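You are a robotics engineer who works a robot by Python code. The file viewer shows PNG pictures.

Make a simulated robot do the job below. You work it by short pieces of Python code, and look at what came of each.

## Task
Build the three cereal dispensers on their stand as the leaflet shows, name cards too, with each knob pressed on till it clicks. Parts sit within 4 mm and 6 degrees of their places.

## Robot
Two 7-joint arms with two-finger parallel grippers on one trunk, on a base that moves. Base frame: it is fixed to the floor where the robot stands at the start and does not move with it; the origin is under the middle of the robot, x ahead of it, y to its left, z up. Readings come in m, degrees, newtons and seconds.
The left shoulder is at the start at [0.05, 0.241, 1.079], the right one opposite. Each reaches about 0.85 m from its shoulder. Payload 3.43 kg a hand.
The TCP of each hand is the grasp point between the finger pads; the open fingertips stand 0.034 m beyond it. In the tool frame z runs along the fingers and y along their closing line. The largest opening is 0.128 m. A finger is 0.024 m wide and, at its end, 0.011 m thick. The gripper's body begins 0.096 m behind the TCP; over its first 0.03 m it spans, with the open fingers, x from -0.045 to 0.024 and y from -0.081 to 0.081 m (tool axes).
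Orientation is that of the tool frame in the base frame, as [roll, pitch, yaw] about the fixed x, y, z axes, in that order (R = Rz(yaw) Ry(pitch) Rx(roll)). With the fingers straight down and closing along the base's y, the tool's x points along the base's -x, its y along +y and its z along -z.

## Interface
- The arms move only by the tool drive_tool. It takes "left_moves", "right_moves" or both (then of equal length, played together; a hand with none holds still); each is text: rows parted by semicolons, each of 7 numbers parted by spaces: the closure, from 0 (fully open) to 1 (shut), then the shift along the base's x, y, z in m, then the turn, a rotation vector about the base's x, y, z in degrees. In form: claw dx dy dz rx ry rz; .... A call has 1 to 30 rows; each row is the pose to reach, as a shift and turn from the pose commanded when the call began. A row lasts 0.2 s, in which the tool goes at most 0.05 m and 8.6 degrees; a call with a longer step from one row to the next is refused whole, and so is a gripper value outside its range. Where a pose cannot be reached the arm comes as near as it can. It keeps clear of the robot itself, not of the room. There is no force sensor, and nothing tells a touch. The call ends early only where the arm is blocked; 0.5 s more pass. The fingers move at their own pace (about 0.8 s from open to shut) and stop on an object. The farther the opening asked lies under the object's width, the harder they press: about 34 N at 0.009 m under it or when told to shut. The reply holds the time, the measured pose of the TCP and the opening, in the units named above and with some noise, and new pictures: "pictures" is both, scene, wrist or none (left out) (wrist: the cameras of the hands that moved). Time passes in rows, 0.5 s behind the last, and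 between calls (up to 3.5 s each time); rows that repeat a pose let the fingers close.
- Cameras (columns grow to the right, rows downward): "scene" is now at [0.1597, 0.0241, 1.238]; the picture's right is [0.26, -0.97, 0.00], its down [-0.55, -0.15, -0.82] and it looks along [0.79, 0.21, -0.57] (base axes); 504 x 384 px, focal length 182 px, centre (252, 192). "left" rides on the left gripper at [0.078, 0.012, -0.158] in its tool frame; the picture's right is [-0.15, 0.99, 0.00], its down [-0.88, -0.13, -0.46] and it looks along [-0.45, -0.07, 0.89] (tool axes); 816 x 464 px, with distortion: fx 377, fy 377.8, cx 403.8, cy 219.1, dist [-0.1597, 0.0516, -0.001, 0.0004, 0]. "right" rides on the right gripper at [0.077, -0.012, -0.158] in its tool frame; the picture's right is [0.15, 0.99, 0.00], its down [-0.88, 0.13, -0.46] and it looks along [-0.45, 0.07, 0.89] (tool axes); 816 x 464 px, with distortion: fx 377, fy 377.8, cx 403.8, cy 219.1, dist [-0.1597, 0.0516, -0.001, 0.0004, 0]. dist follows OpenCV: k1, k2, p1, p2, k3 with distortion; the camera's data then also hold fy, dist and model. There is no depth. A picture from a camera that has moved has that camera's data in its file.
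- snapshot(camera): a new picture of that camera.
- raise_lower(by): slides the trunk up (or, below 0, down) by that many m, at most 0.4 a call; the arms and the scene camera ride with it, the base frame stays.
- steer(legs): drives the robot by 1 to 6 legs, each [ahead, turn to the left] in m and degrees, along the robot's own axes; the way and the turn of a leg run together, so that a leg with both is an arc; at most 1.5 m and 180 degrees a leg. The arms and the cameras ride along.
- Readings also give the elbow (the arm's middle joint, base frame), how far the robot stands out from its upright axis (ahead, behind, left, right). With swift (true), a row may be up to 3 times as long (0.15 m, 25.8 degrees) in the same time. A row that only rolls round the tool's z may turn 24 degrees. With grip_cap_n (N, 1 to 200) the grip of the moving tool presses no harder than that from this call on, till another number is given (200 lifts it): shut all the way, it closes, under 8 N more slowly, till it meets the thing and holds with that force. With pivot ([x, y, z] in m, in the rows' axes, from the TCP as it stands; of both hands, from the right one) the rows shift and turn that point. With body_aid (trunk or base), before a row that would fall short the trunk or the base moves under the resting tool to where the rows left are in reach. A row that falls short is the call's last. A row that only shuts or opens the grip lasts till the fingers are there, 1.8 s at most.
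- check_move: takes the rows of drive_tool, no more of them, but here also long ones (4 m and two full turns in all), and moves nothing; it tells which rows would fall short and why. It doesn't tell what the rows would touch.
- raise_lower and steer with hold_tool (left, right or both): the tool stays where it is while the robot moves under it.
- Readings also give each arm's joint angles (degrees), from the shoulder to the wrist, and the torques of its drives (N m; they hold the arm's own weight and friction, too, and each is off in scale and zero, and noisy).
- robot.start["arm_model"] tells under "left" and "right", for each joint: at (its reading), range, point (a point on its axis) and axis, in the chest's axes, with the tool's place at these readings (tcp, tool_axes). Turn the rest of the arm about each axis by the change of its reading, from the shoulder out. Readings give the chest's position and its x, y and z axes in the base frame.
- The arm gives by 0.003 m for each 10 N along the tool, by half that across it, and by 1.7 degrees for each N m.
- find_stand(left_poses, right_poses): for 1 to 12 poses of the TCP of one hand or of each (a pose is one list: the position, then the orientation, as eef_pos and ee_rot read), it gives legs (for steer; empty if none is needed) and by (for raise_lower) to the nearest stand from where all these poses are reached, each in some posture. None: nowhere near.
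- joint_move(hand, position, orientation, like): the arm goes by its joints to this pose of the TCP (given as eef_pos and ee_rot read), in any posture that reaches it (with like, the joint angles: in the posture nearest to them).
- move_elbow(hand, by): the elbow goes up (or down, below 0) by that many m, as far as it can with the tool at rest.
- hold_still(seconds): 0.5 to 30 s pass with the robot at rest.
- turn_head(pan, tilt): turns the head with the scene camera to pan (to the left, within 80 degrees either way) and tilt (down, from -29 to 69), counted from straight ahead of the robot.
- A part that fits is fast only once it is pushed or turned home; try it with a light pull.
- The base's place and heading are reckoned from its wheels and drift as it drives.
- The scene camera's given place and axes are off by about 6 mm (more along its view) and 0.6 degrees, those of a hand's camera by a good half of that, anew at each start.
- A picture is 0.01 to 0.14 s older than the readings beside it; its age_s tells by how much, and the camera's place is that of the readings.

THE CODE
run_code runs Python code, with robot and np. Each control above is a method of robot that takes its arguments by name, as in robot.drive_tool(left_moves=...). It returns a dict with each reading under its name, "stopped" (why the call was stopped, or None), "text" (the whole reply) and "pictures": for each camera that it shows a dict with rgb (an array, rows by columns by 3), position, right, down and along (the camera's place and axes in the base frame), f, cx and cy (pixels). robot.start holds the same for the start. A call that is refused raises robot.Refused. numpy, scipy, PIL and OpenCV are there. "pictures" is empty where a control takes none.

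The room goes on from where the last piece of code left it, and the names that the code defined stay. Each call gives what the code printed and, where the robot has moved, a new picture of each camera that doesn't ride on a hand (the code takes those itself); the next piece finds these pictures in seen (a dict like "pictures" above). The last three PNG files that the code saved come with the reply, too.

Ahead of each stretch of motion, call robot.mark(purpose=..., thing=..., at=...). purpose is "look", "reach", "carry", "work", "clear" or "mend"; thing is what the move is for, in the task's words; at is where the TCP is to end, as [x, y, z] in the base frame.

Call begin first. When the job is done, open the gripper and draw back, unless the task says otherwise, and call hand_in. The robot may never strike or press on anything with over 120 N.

Request:
begin()

```text
The code runs in /workdir/runs/start0.
clock: 0.0
left_eef_pos: [0.3931, 0.2008, 1.1343]
left_ee_rot: [-179.9, 0.0, -179.9]
left_grip_width: 0.1281
left_joint angles: [127.5, 40.2, -86.0, 92.5, 122.4, -115.2, 60.9]
left_joint torques: [11.75, -2.36, 4.32, -1.19, -0.08, -0.14, -0.18]
left_elbow: [0.2481, 0.4258, 1.2332]
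right_eef_pos: [0.396, -0.1931, 1.1277]
right_ee_rot: [179.9, 0.0, 180.0]
right_grip_width: 0.1282
right_joint angles: [125.5, 39.2, -84.3, 92.5, -58.7, 115.2, -118.0]
right_joint torques: [9.1, -1.18, 4.62, -2.24, 0.07, 0.01, 0.21]
right_elbow: [0.2559, -0.4227, 1.2285]
trunk travel left (down, up): [-0.25, 0.151]
robot x, y, heading: [-0.0002, -0.005, 0.0]
stands out: [0.442, 0.28, 0.49, 0.486]
chest position: [-0.0005, 0.0005, 1.0796]
chest axes: [[1.0, 0.0, 0.0], [0.0, 1.0, 0.0], [0.0, 0.0, 1.0]]
head pan, tilt: [15.0, 35.0]
at 0 s; pictures: scene
```

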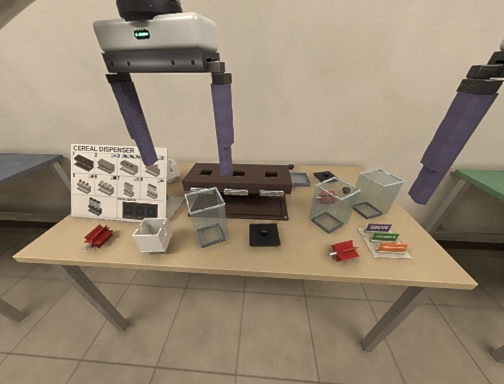

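```python
from PIL import Image
import json
print(robot.start.keys())
print(robot.start['text'] if 'text' in robot.start else '')
print(robot.start['arm_model'])
s=robot.snapshot(camera='scene'); l=robot.snapshot(camera='left'); r=robot.snapshot(camera='right')
for n,x in (('scene',s),('left',l),('right',r)):
    p=x['pictures'][n]
    print(n,{k:v for k,v in p.items() if k!='rgb'})
    im=Image.fromarray(p['rgb'])
    if n=='scene': im=im.resize((im.width*3,im.height*3),Image.LANCZOS)
    else: im=im.resize((im.width*2,im.height*2),Image.LANCZOS)
    im.save(n+'0.png')
```

```text
dict_keys(['stopped', 'text', 'clock', 'left_eef_pos', 'left_ee_rot', 'left_grip_width', 'left_joint angles', 'left_joint torques', 'left_elbow', 'right_eef_pos', 'right_ee_rot', 'right_grip_width', 'right_joint angles', 'right_joint torques', 'right_elbow', 'trunk travel left (down, up)', 'robot x, y, heading', 'stands out', 'chest position', 'chest axes', 'head pan, tilt', 'pictures', 'arm_model'])
clock: 0.0
left_eef_pos: [0.3931, 0.2008, 1.1343]
left_ee_rot: [-179.9, 0.0, -179.9]
left_grip_width: 0.1281
left_joint angles: [127.5, 40.2, -86.0, 92.5, 122.4, -115.2, 60.9]
left_joint torques: [11.75, -2.36, 4.32, -1.19, -0.08, -0.14, -0.18]
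left_elbow: [0.2481, 0.4258, 1.2332]
right_eef_pos: [0.396, -0.1931, 1.1277]
right_ee_rot: [179.9, 0.0, 180.0]
right_grip_width: 0.1282
right_joint angles: [125.5, 39.2, -84.3, 92.5, -58.7, 115.2, -118.0]
right_joint torques: [9.1, -1.18, 4.62, -2.24, 0.07, 0.01, 0.21]
right_elbow: [0.2559, -0.4227, 1.2285]
trunk travel left (down, up): [-0.25, 0.151]
robot x, y, heading: [-0.0002, -0.005, 0.0]
stands out: [0.442, 0.28, 0.49, 0.486]
chest position: [-0.0005, 0.0005, 1.0796]
chest axes: [[1.0, 0.0, 0.0], [0.0, 1.0, 0.0], [0.0, 0.0, 1.0]]
head pan, tilt: [15.0, 35.0]
{'left': {'at': [127.53, 40.2, -86.05, 92.54, 122.41, -115.17, 60.9], 'range': [[-66.0, 170.0], [-23.0, 147.0], [-147.0, 147.0], [2.0, 144.0], [-164.0, 164.0], [-115.0, 115.0], [-172.0, 172.0]], 'point': [[0.05, 0.1768, 0.0], [0.05, 0.2412, 0.0], [0.1063, 0.3012, 0.0433], [0.2472, 0.426, 0.1532], [0.3021, 0.3624, 0.2037], [0.3921, 0.2013, 0.2906], [0.3921, 0.2012, 0.2356]], 'axis': [[0.0, -1.0, 0.0], [-0.6091, 0.0, 0.7931], [-0.6058, -0.6454, -0.4653], [0.6429, -0.0526, -0.7641], [-0.4414, 0.7899, -0.4258], [-0.873, -0.4877, 0.0004], [0.0001, 0.0007, 1.0]], 'slides': [False, False, False, False, False, False, False], 'tcp': [0.3921, 0.2011, 0.0546], 'tool_axes': [[-1.0, -0.0015, 0.0001], [-0.0015, 1.0, -0.0007], [-0.0001, -0.0007, -1.0]]}, 'right': {'at': [125.49, 39.17, -84.32, 92.51, -58.73, 115.16, -118.03], 'range': [[-66.0, 170.0], [-23.0, 147.0], [-147.0, 147.0], [2.0, 144.0], [-164.0, 164.0], [-115.0, 115.0], [-172.0, 172.0]], 'point': [[0.05, -0.1767, 0.0], [0.05, -0.2411, 0.0], [0.1087, -0.2999, 0.0419], [0.2548, -0.4215, 0.1484], [0.3087, -0.3568, 0.1987], [0.3957, -0.194, 0.2854], [0.3956, -0.1939, 0.2304]], 'axis': [[0.0, -1.0, 0.0], [0.5806, 0.0, -0.8142], [0.6312, -0.6316, 0.4501], [-0.6286, -0.0767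, 0.7739], [0.4263, 0.7983, 0.4254], [-0.8823, 0.4707, 0.0007], [-0.0005, 0.0006, -1.0]], 'slides': [False, False, False, False, False, False, False], 'tcp': [0.3955, -0.1938, 0.0494], 'tool_axes': [[-1.0, 0.0009, 0.0005], [0.0009, 1.0, 0.0006], [-0.0005, 0.0006, -1.0]]}}
scene {'position': array([0.1597, 0.0241, 1.238 ]), 'right': array([ 0.2591, -0.9658,  0.    ]), 'down': array([-0.5535, -0.1485, -0.8195]), 'along': array([ 0.7915,  0.2124, -0.5731]), 'f': 182.1, 'cx': 252.0, 'cy': 192.0, 'age_s': 0.037}
left {'position': array([0.3142, 0.2117, 1.2916]), 'right': array([ 0.1453,  0.9894, -0.    ]), 'down': array([ 0.8806, -0.1292,  0.4561]), 'along': array([ 0.4512, -0.0663, -0.8899]), 'f': 377.0, 'cx': 403.8, 'cy': 219.1, 'fy': 377.8, 'dist': array([-0.1597,  0.0516, -0.001 ,  0.0004,  0.    ]), 'model': 'radial', 'age_s': 0.035}
right {'position': array([ 0.3177, -0.2047,  1.2862]), 'right': array([-1.440e-01,  9.896e-01,  6.000e-04]), 'down': array([0.8813, 0.1279, 0.455 ]), 'along': array([ 0.4502,  0.0661, -0.8905]), 'f': 377.0, 'cx': 403.8, 'cy': 219.1, 'fy': 377.8, 'dist': array([-0.1597,  0.0516, -0.001 ,  0.0004,  0.    ]), 'model': 'radial', 'age_s': 0.032}
at 0 s; pictures: scene0.png, left0.png, right0.png
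```

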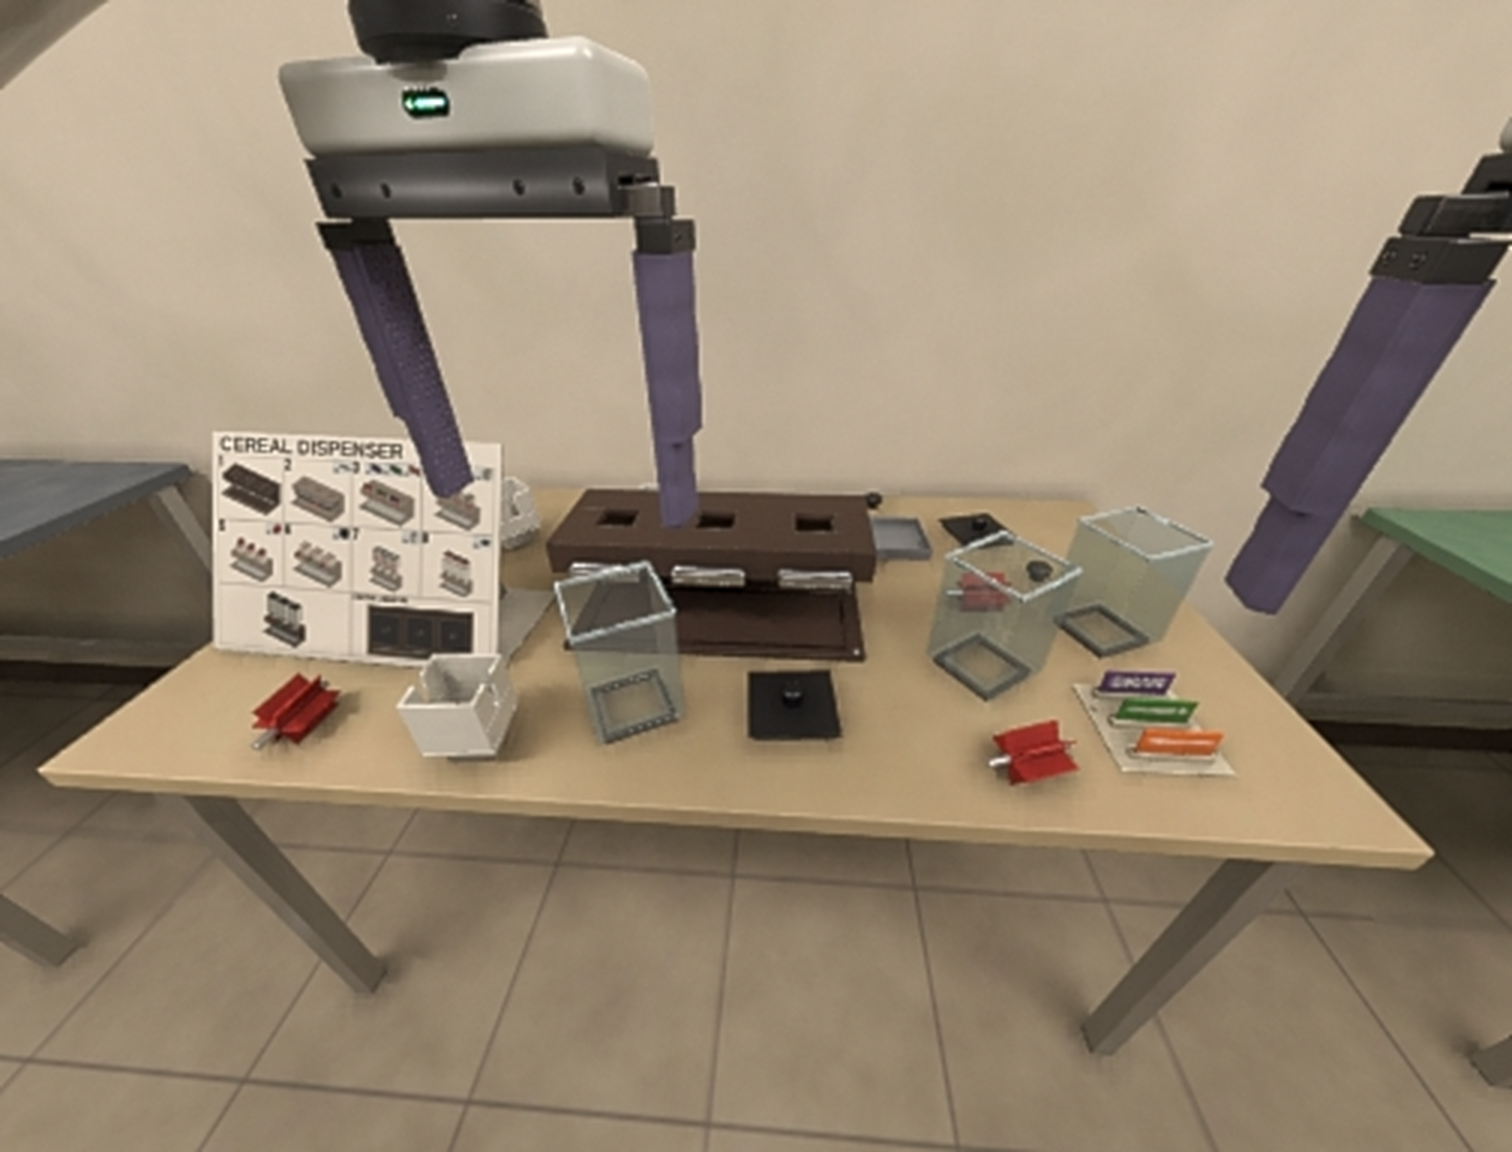

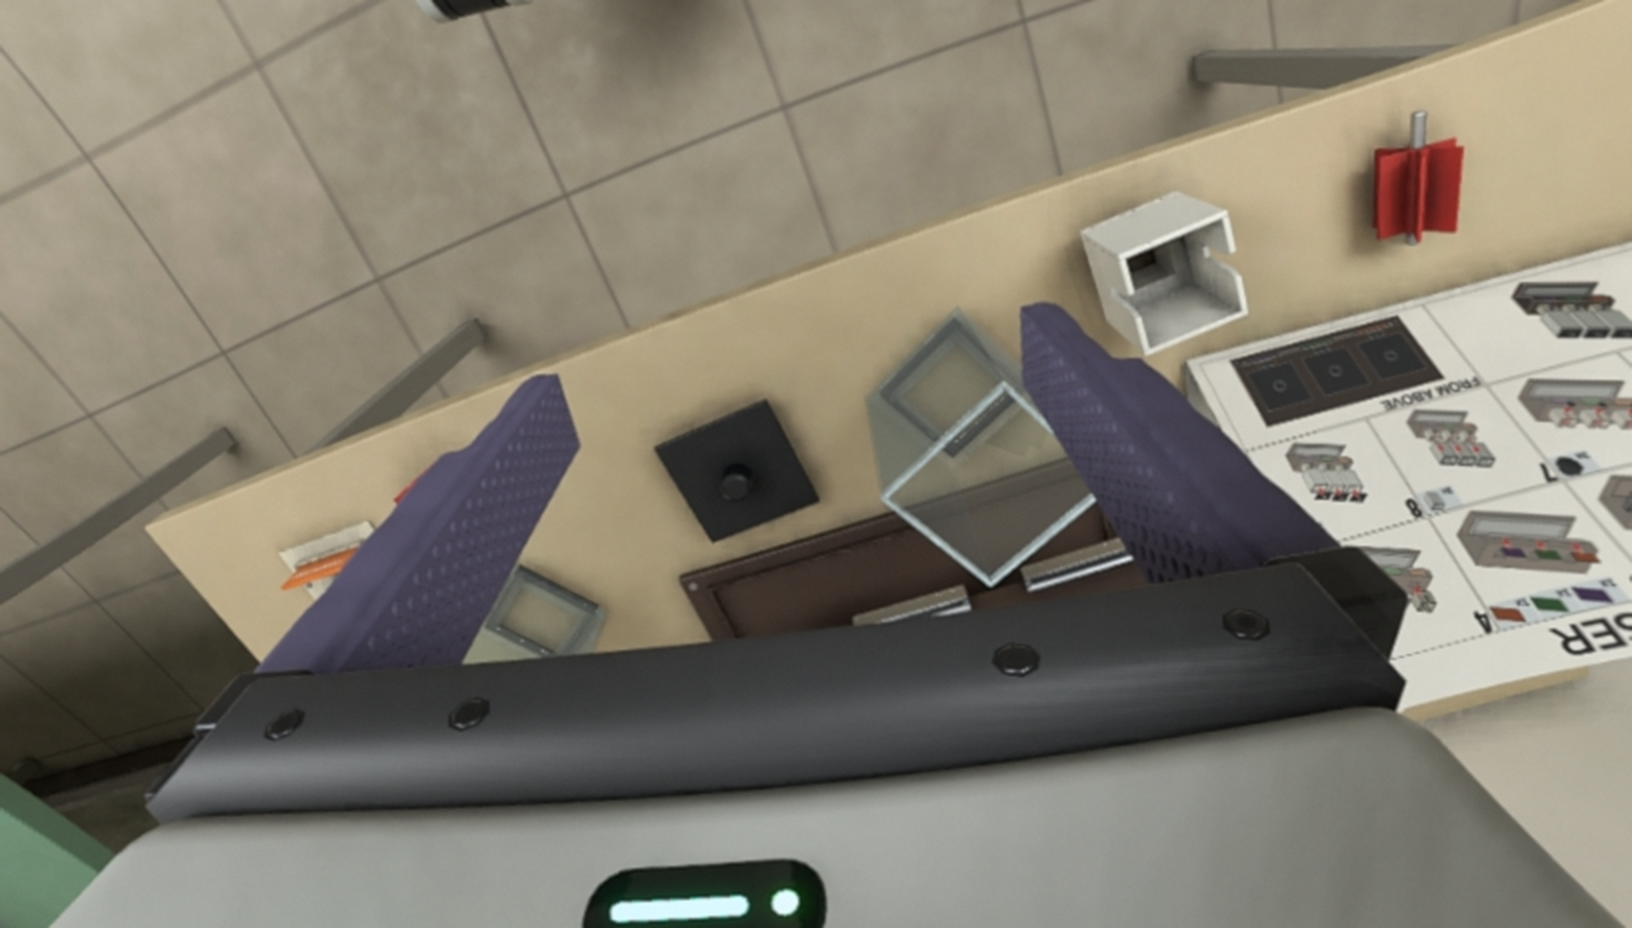

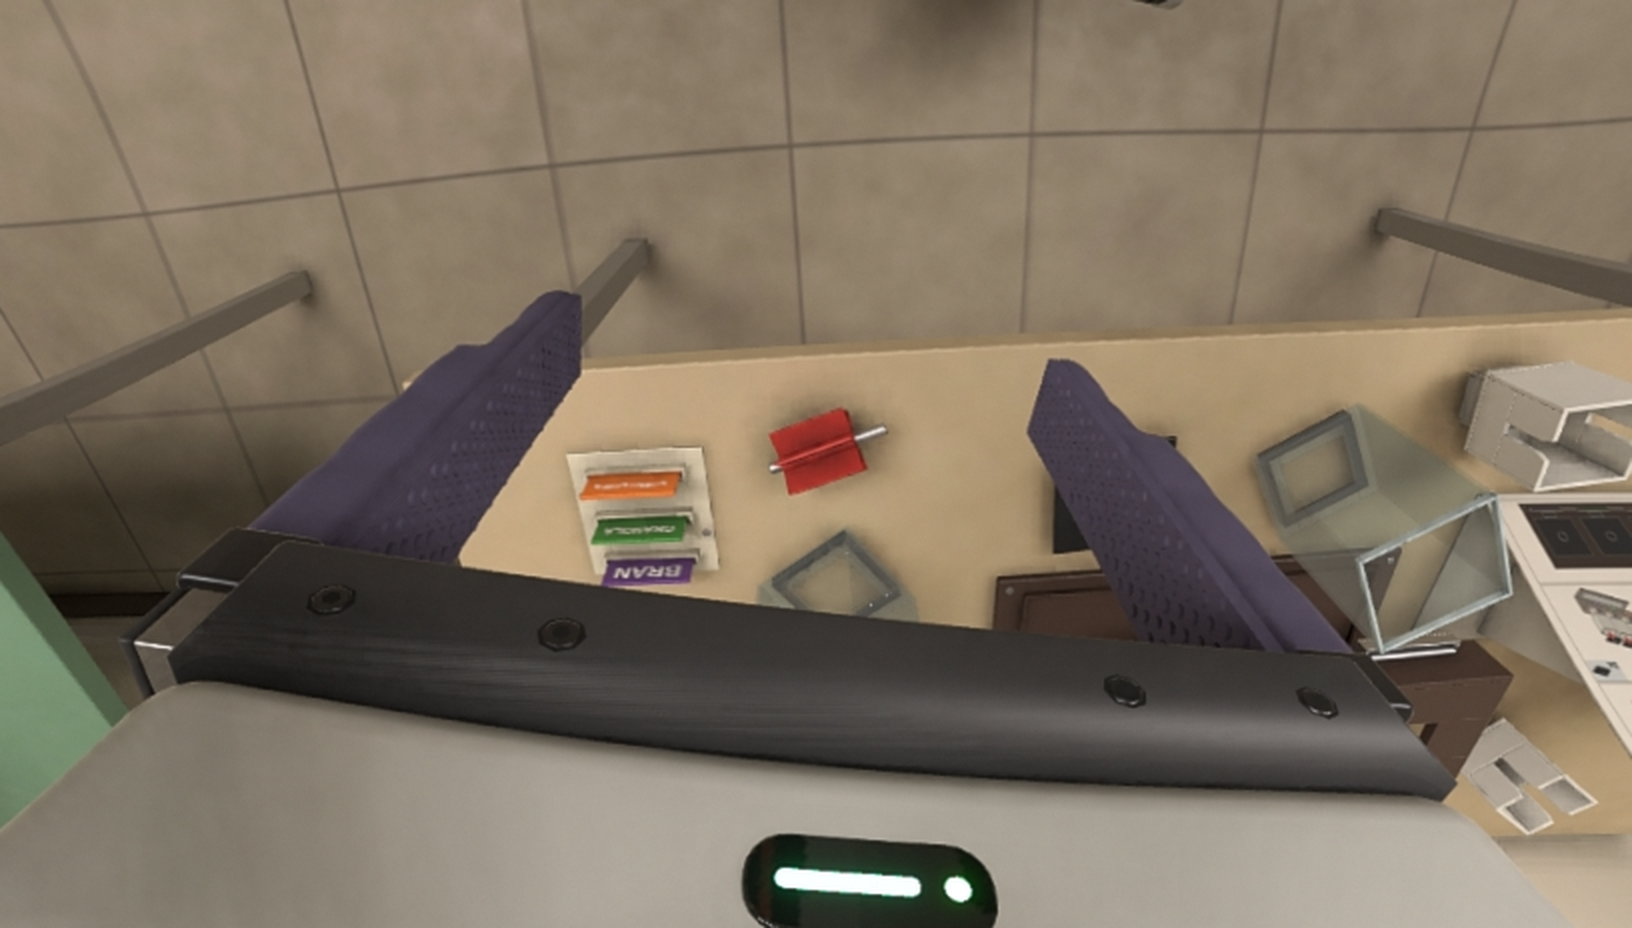

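```python
import cv2
from scipy.spatial.transform import Rotation as Rot
def K(p): return np.array([[p['f'],0,p['cx']],[0,p.get('fy',p['f']),p['cy']],[0,0,1.]])
def Rc(p): return np.array([p['right'],p['down'],p['along']]).T
def ray(p,uv):
    d=np.array(p.get('dist',np.zeros(5)),float)
    x=cv2.undistortPointsIter(np.array(uv,float).reshape(-1,1,2),K(p),d,None,None,(cv2.TERM_CRITERIA_COUNT|cv2.TERM_CRITERIA_EPS,60,1e-10)).reshape(-1,2)
    v=np.c_[x,np.ones(len(x))]@Rc(p).T
    v/=np.linalg.norm(v,axis=1)[:,None]
    return v[0] if np.ndim(uv)==1 else v
def onz(p,uv,z):
    v=ray(p,uv); o=np.array(p['position'])
    if v.ndim==1: return o+v*(z-o[2])/v[2]
    return o+v*((z-o[2])/v[:,2])[:,None]
def proj(p,X):
    X=np.atleast_2d(np.array(X,float)); c=(X-np.array(p['position']))@Rc(p)
    d=np.array(p.get('dist',np.zeros(5)),float)
    uv,_=cv2.projectPoints(c.reshape(-1,1,3),np.zeros(3),np.zeros(3),K(p),d)
    return uv.reshape(-1,2)
def tri(obs):
    A=np.zeros((3,3));b=np.zeros(3)
    for p,uv in obs:
        v=ray(p,uv);M=np.eye(3)-np.outer(v,v);A+=M;b+=M@np.array(p['position'])
    X=np.linalg.solve(A,b)
    return X,[np.round(proj(p,X)[0]-np.array(uv),1) for p,uv in obs]
def snap(n,k=1):
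    ps=[robot.snapshot(camera=n)['pictures'][n] for i in range(k)]
    p=dict(ps[-1])
    if k>1:
        p['rgb']=np.clip(np.mean([q['rgb'].astype(float) for q in ps],0)+.5,0,255).astype(np.uint8)
        for key in ('position','right','down','along'): p[key]=np.mean([q[key] for q in ps],0)
    return p
def crop(p,x0,y0,x1,y1,s,name,grid=True,rot=False,gain=1,pts=None,gamma=1):
    a=p['rgb'][y0:y1,x0:x1].astype(float)
    a=np.clip(255*(a*gain/255)**gamma,0,255).astype(np.uint8)
    im=cv2.resize(a,None,fx=s,fy=s,interpolation=cv2.INTER_CUBIC)
    im=np.ascontiguousarray(im)
    if pts is not None:
        for u,v in pts:
            cv2.circle(im,(int((u-x0+.5)*s),int((v-y0+.5)*s)),3,(0,255,0),-1)
    if rot: im=np.ascontiguousarray(im[::-1,::-1])
    elif grid:
        st=10 if s>=5 else 20 if s>=3 else 50
        for u in range((x0//st+1)*st,x1,st):
            X=int((u-x0+.5)*s); cv2.line(im,(X,0),(X,8),(255,255,0),1); cv2.putText(im,str(u),(X-12,20),0,0.38,(0,0,255),1)
        for v in range((y0//st+1)*st,y1,st):
            Y=int((v-y0+.5)*s); cv2.line(im,(0,Y),(8,Y),(255,255,0),1); cv2.putText(im,str(v),(10,Y+4),0,0.38,(0,0,255),1)
    Image.fromarray(im).save(name)
S0=snap('scene',8); L0=snap('left',6); R0=snap('right',6)
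crop(S0,60,135,190,230,10,'a.png')
crop(L0,580,110,816,370,5,'b.png',rot=True)
crop(S0,160,150,420,270,6,'c.png')
```

```text
at 0 s; pictures: a.png, b.png, c.png
```

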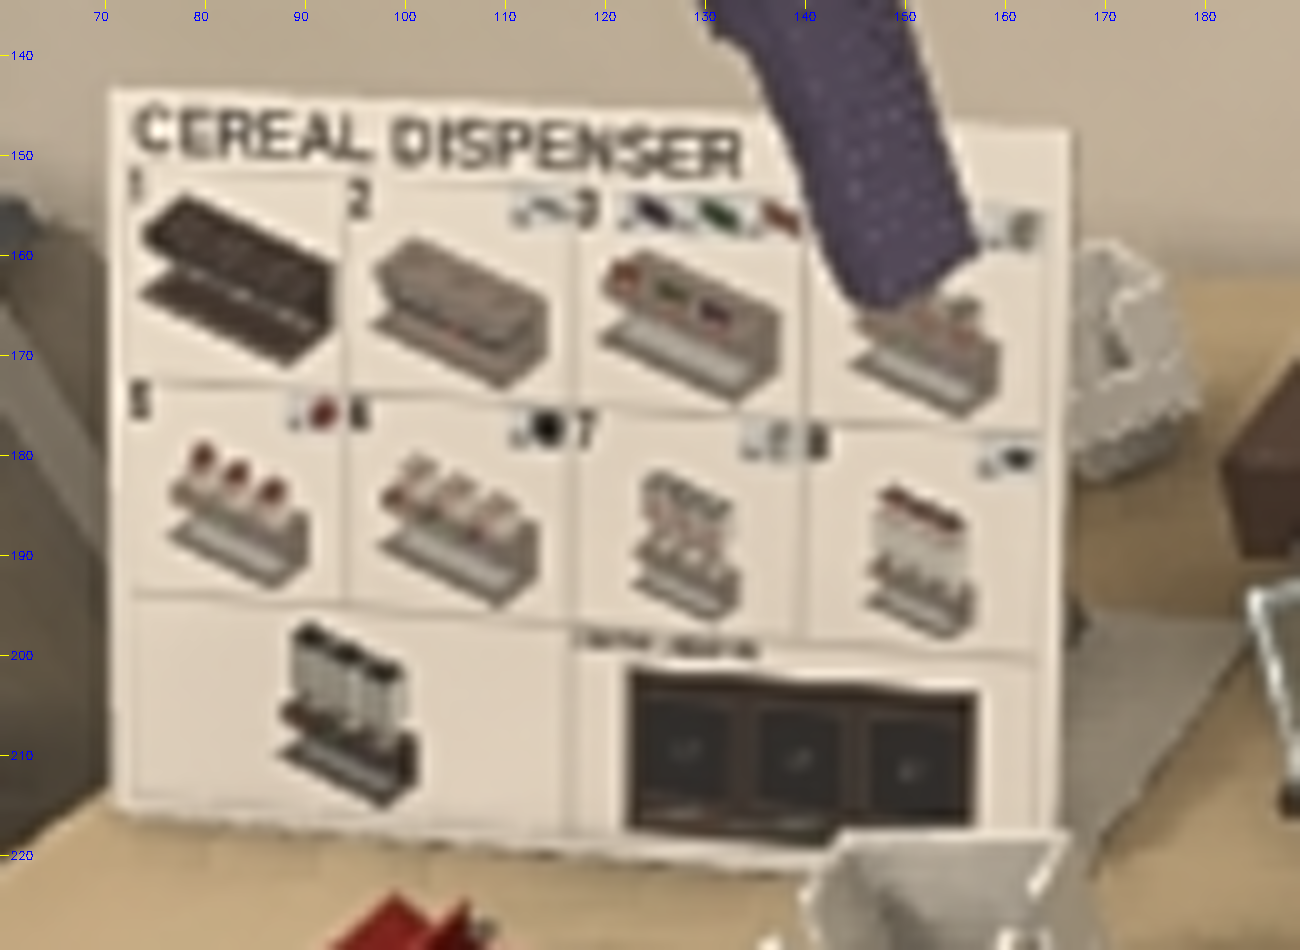

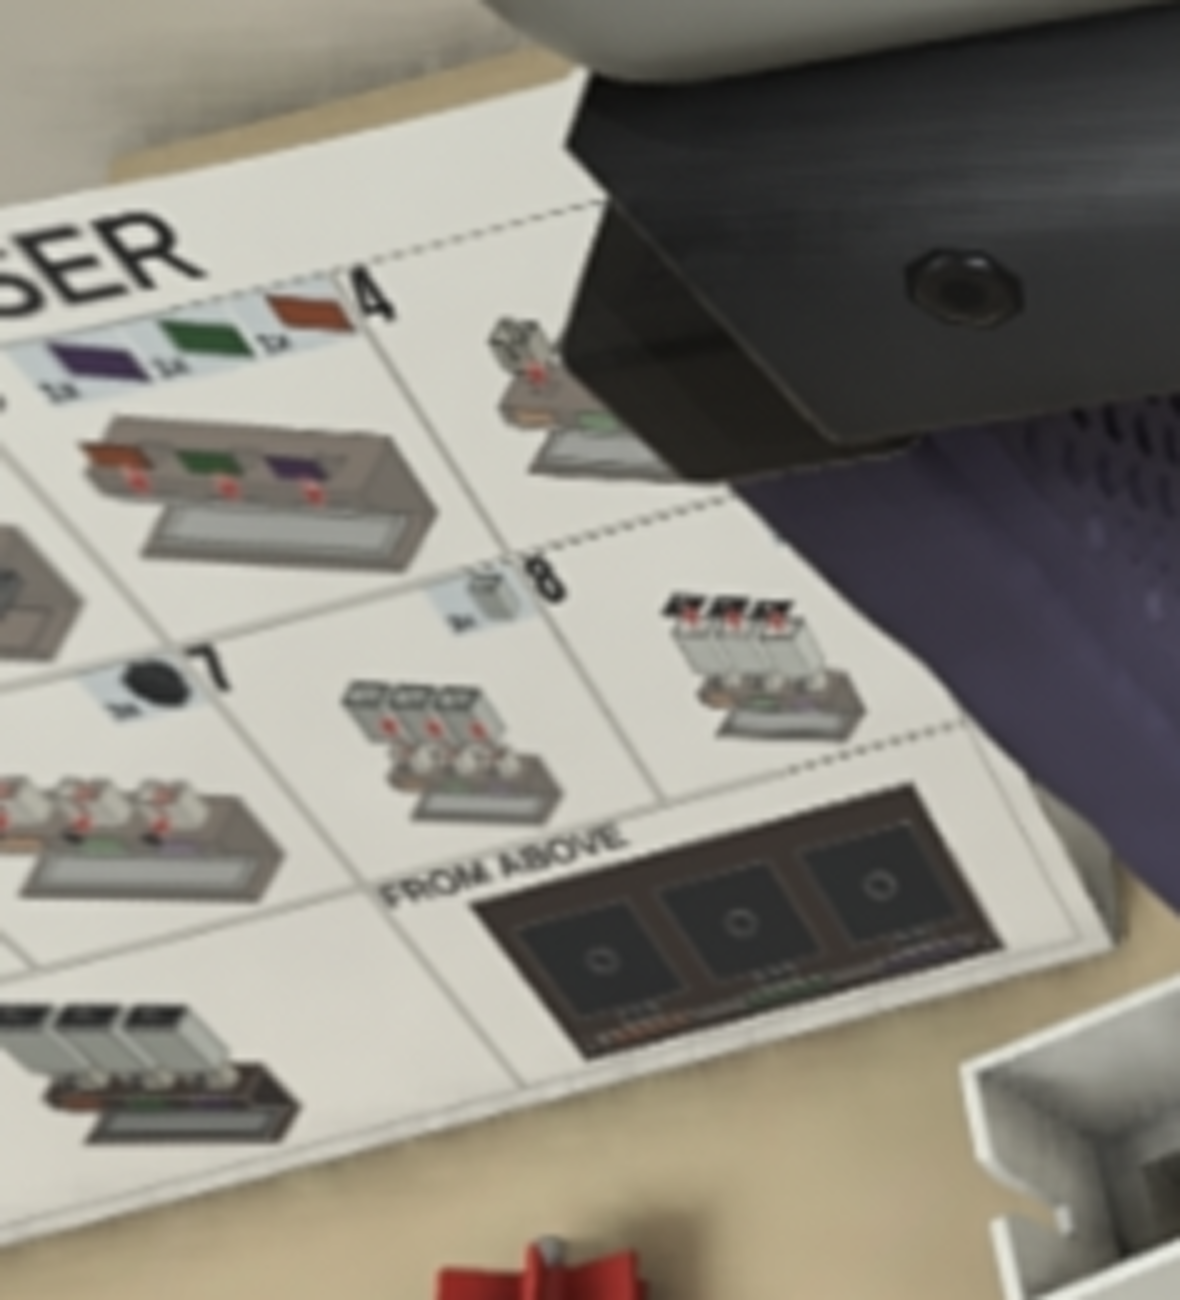

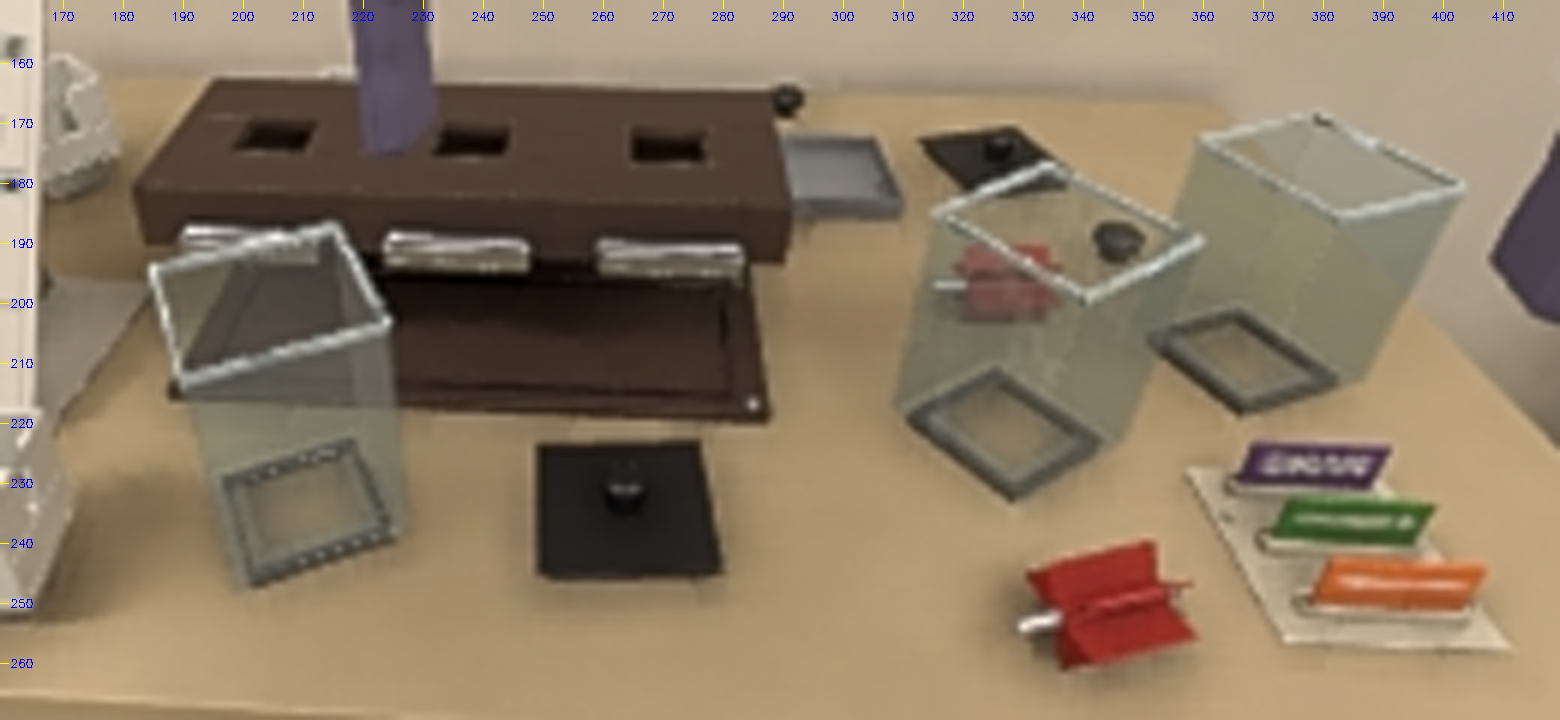

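```python
np.set_printoptions(precision=4,suppress=True,linewidth=160)
for a,b in [((249.3,245.3),(383,200.5)),((279.5,245),(327.5,224.5)),((276,223),(356,271)),((249.2,223.3),(409.5,248.5))]:
    print(tri([(S0,a),(L0,b)]))
print('cardplate',tri([(S0,(373.7,256.3)),(R0,(351.5,223.5))]),tri([(S0,(411,257.5)),(R0,(283.5,227))]))
print('table corner',tri([(S0,(477.5,285)),(L0,(73,262.5))]))
print('hopper top', tri([(S0,(190,214)),(L0,(502,191)),(R0,(748,248))]),tri([(S0,(224.5,203)),(L0,(441.5,248.5)),(R0,(680,279))]),tri([(S0,(215,187)),(L0,(495.5,292)),(R0,(690,325))]))
print('stand base corner',tri([(S0,(287.5,219)),(L0,(340,288)),(R0,(498,288))]))
crop(R0,640,160,816,430,5,'a.png')
crop(L0,320,80,640,330,5,'b.png')
crop(R0,260,180,560,330,5,'c.png')
```

```text
(array([0.5652, 0.1408, 0.7141]), [array([ 0.5, -0.4]), array([ 0.8, -1.2])])
(array([0.5961, 0.0373, 0.7129]), [array([ 0.6, -0.6]), array([ 0.9, -1.5])])
(array([0.6984, 0.0667, 0.7155]), [array([ 0.4, -0.4]), array([ 0.6, -1. ])])
(array([0.6642, 0.1708, 0.7182]), [array([ 0.1, -0.1]), array([ 0.1, -0.2])])
cardplate (array([ 0.605 , -0.2507,  0.7462]), [array([-1.3, -1.9]), array([-1.6, -3.4])]) (array([ 0.6287, -0.3617,  0.7466]), [array([-1.4, -1.6]), array([-1.4, -2.8])])
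table corner (array([ 0.6287, -0.5746,  0.6757]), [array([-0.5,  0.3]), array([-0.6,  0.5])])
hopper top (array([0.4946, 0.3   , 0.8899]), [array([-0.5, -1.5]), array([-0.5, -2.8]), array([-2.8, -0.3])]) (array([0.5583, 0.2207, 0.8937]), [array([-0.9, -0.4]), array([-1.7, -3.1]), array([-1.5,  2.5])]) (array([0.6381, 0.2871, 0.8918]), [array([-0.4, -0.8]), array([-0.7, -3.2]), array([-1.3,  1.3])])
stand base corner (array([0.7204, 0.0295, 0.7281]), [array([-0.9, -0.6]), array([-1.1, -2.3]), array([-1.4,  1.3])])
at 0 s; pictures: a.png, b.png, c.png
```

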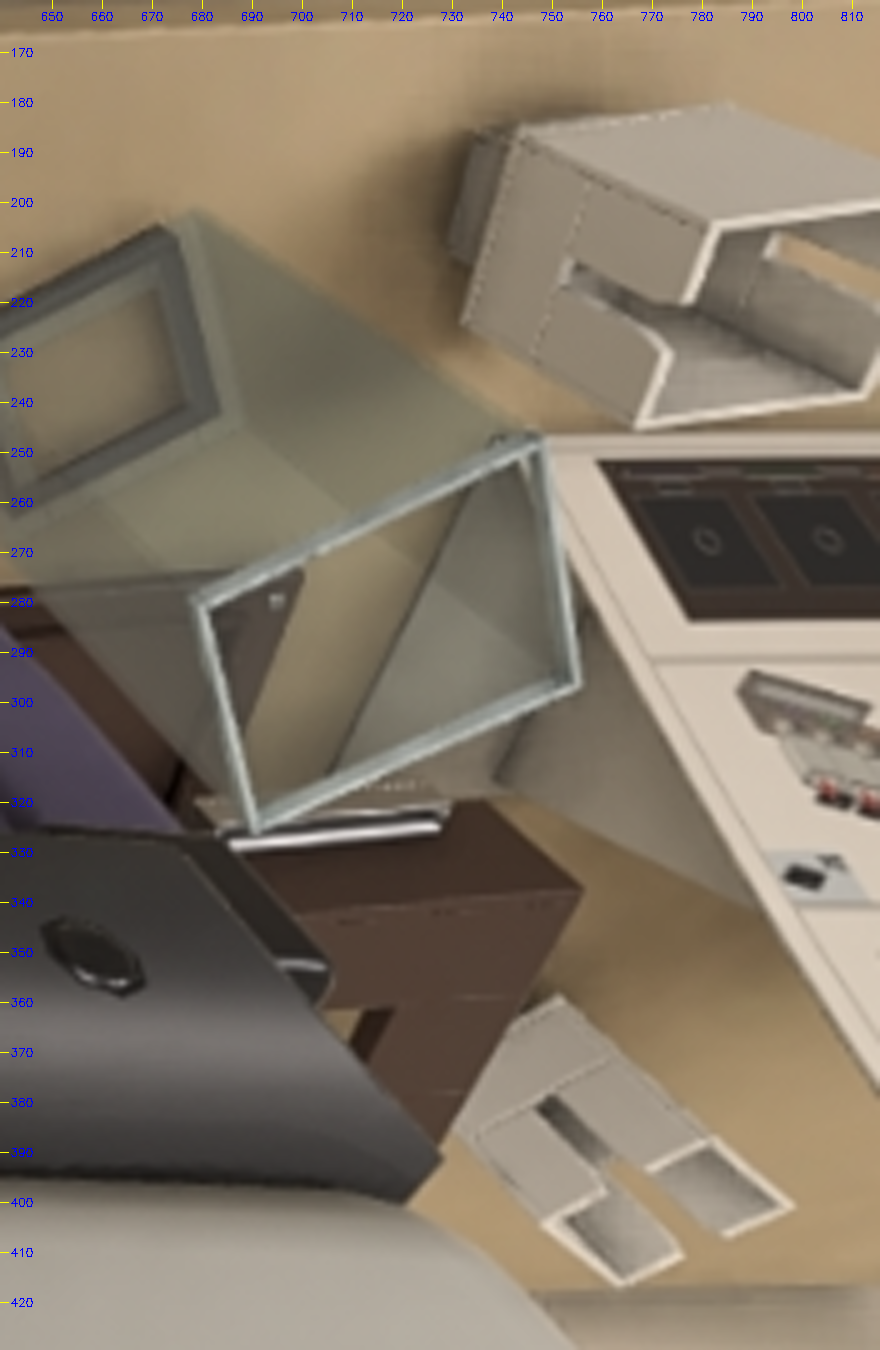

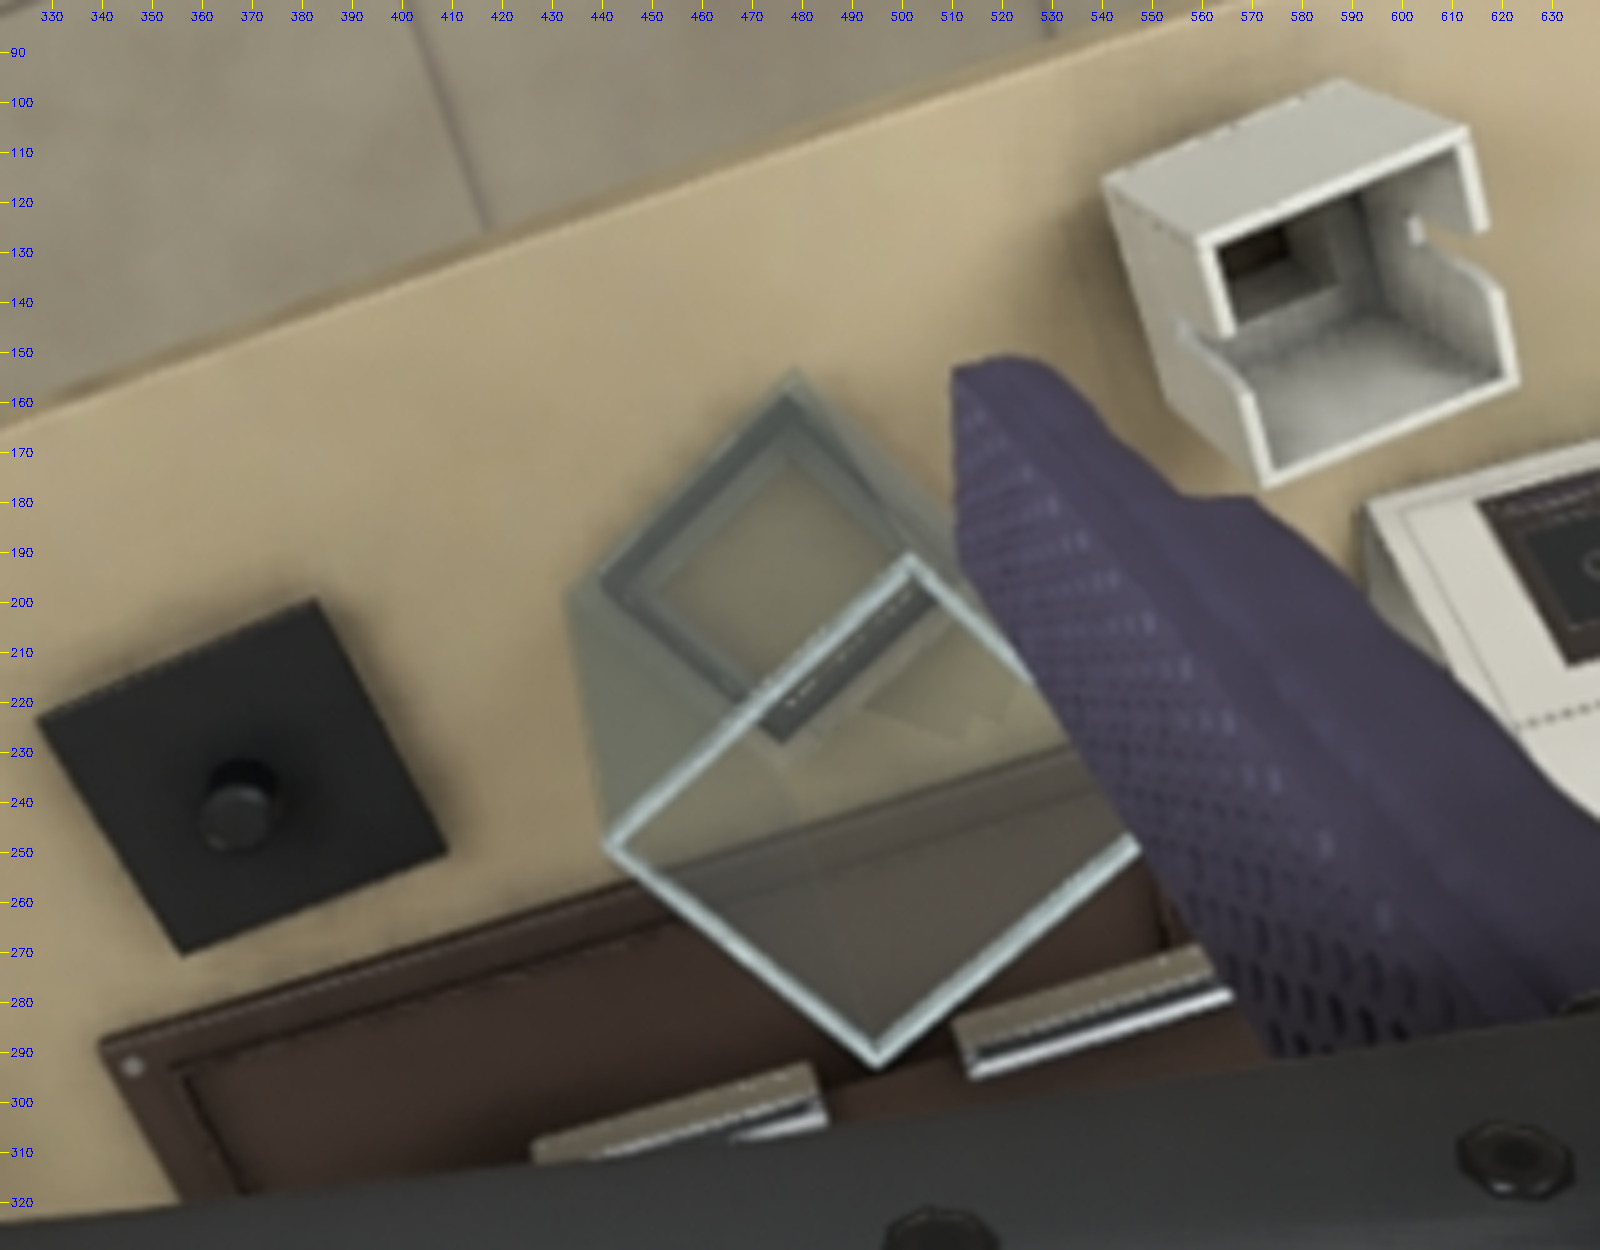

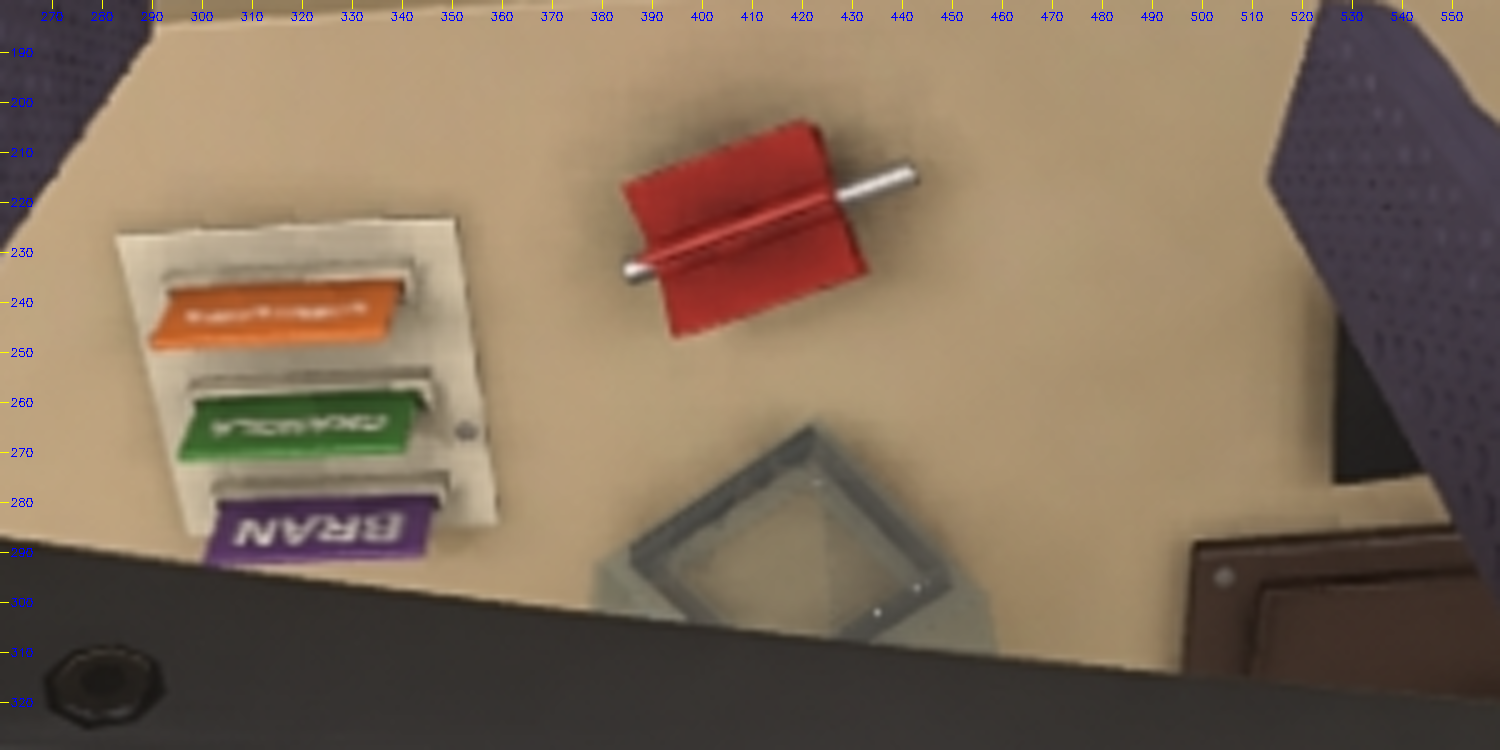

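```python
crop(S0,0,140,252,300,6,'a.png')
crop(S0,252,140,504,300,6,'b.png')
zt=0.72
for n,uv in dict(FL=(13,256.5),FR=(477.5,284.5),BR=(361,166.5),back=(180,163)).items(): print(n,onz(S0,uv,zt))
for uv in [(73,262.5),(320,165),(550,85),(780,8)]: print('L',onz(L0,uv,zt))
for uv in [(204,192),(300,185),(520,171),(700,162),(810,159)]: print('R',onz(R0,uv,zt))
print(tri([(L0,(340,288)),(R0,(498,288))]),tri([(L0,(346,292.5)),(R0,(504.5,295))]))
print(tri([(L0,(560,127.5)),(R0,(782,205))]),tri([(L0,(573,177)),(R0,(767,245))]),tri([(L0,(540,116)),(R0,(744,185))]))
print(tri([(L0,(477,158)),(R0,(672,204.5))]),tri([(L0,(409.5,250)),(R0,(526.5,276))]))
```

```text
FL [0.3129 0.8805 0.72  ]
FR [ 0.5949 -0.5304  0.72  ]
BR [ 1.3171 -0.3657  0.72  ]
back [1.0693 0.7473 0.72  ]
L [ 0.605  -0.5158  0.72  ]
L [0.4883 0.0502 0.72  ]
L [0.4135 0.418  0.72  ]
L [0.3424 0.7631 0.72  ]
R [ 0.6019 -0.5065  0.72  ]
R [ 0.5666 -0.3394  0.72  ]
R [0.4913 0.01   0.72  ]
R [0.4231 0.3236 0.72  ]
R [0.3849 0.528  0.72  ]
(array([0.7202, 0.0315, 0.7299]), [array([-0.2, -1.9]), array([-0.1,  1.9])]) (array([0.7256, 0.0434, 0.7404]), [array([-0.2, -1.3]), array([-0.1,  1.3])])
(array([0.4455, 0.3904, 0.8317]), [array([-0.2, -2. ]), array([-0.5,  1.6])]) (array([0.5136, 0.4093, 0.8335]), [array([-0.3, -2.4]), array([-0.3,  2. ])]) (array([0.4433, 0.3874, 0.7625]), [array([-0.4, -3.2]), array([-0.7,  2.7])])
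(array([0.5058, 0.2978, 0.7321]), [array([-0.3, -2. ]), array([-0.3,  1.8])]) (array([0.7768, 0.1577, 0.5641]), [array([0.3, 5.3]), array([ 0.8, -5.1])])
at 0 s; pictures: a.png, b.png
```

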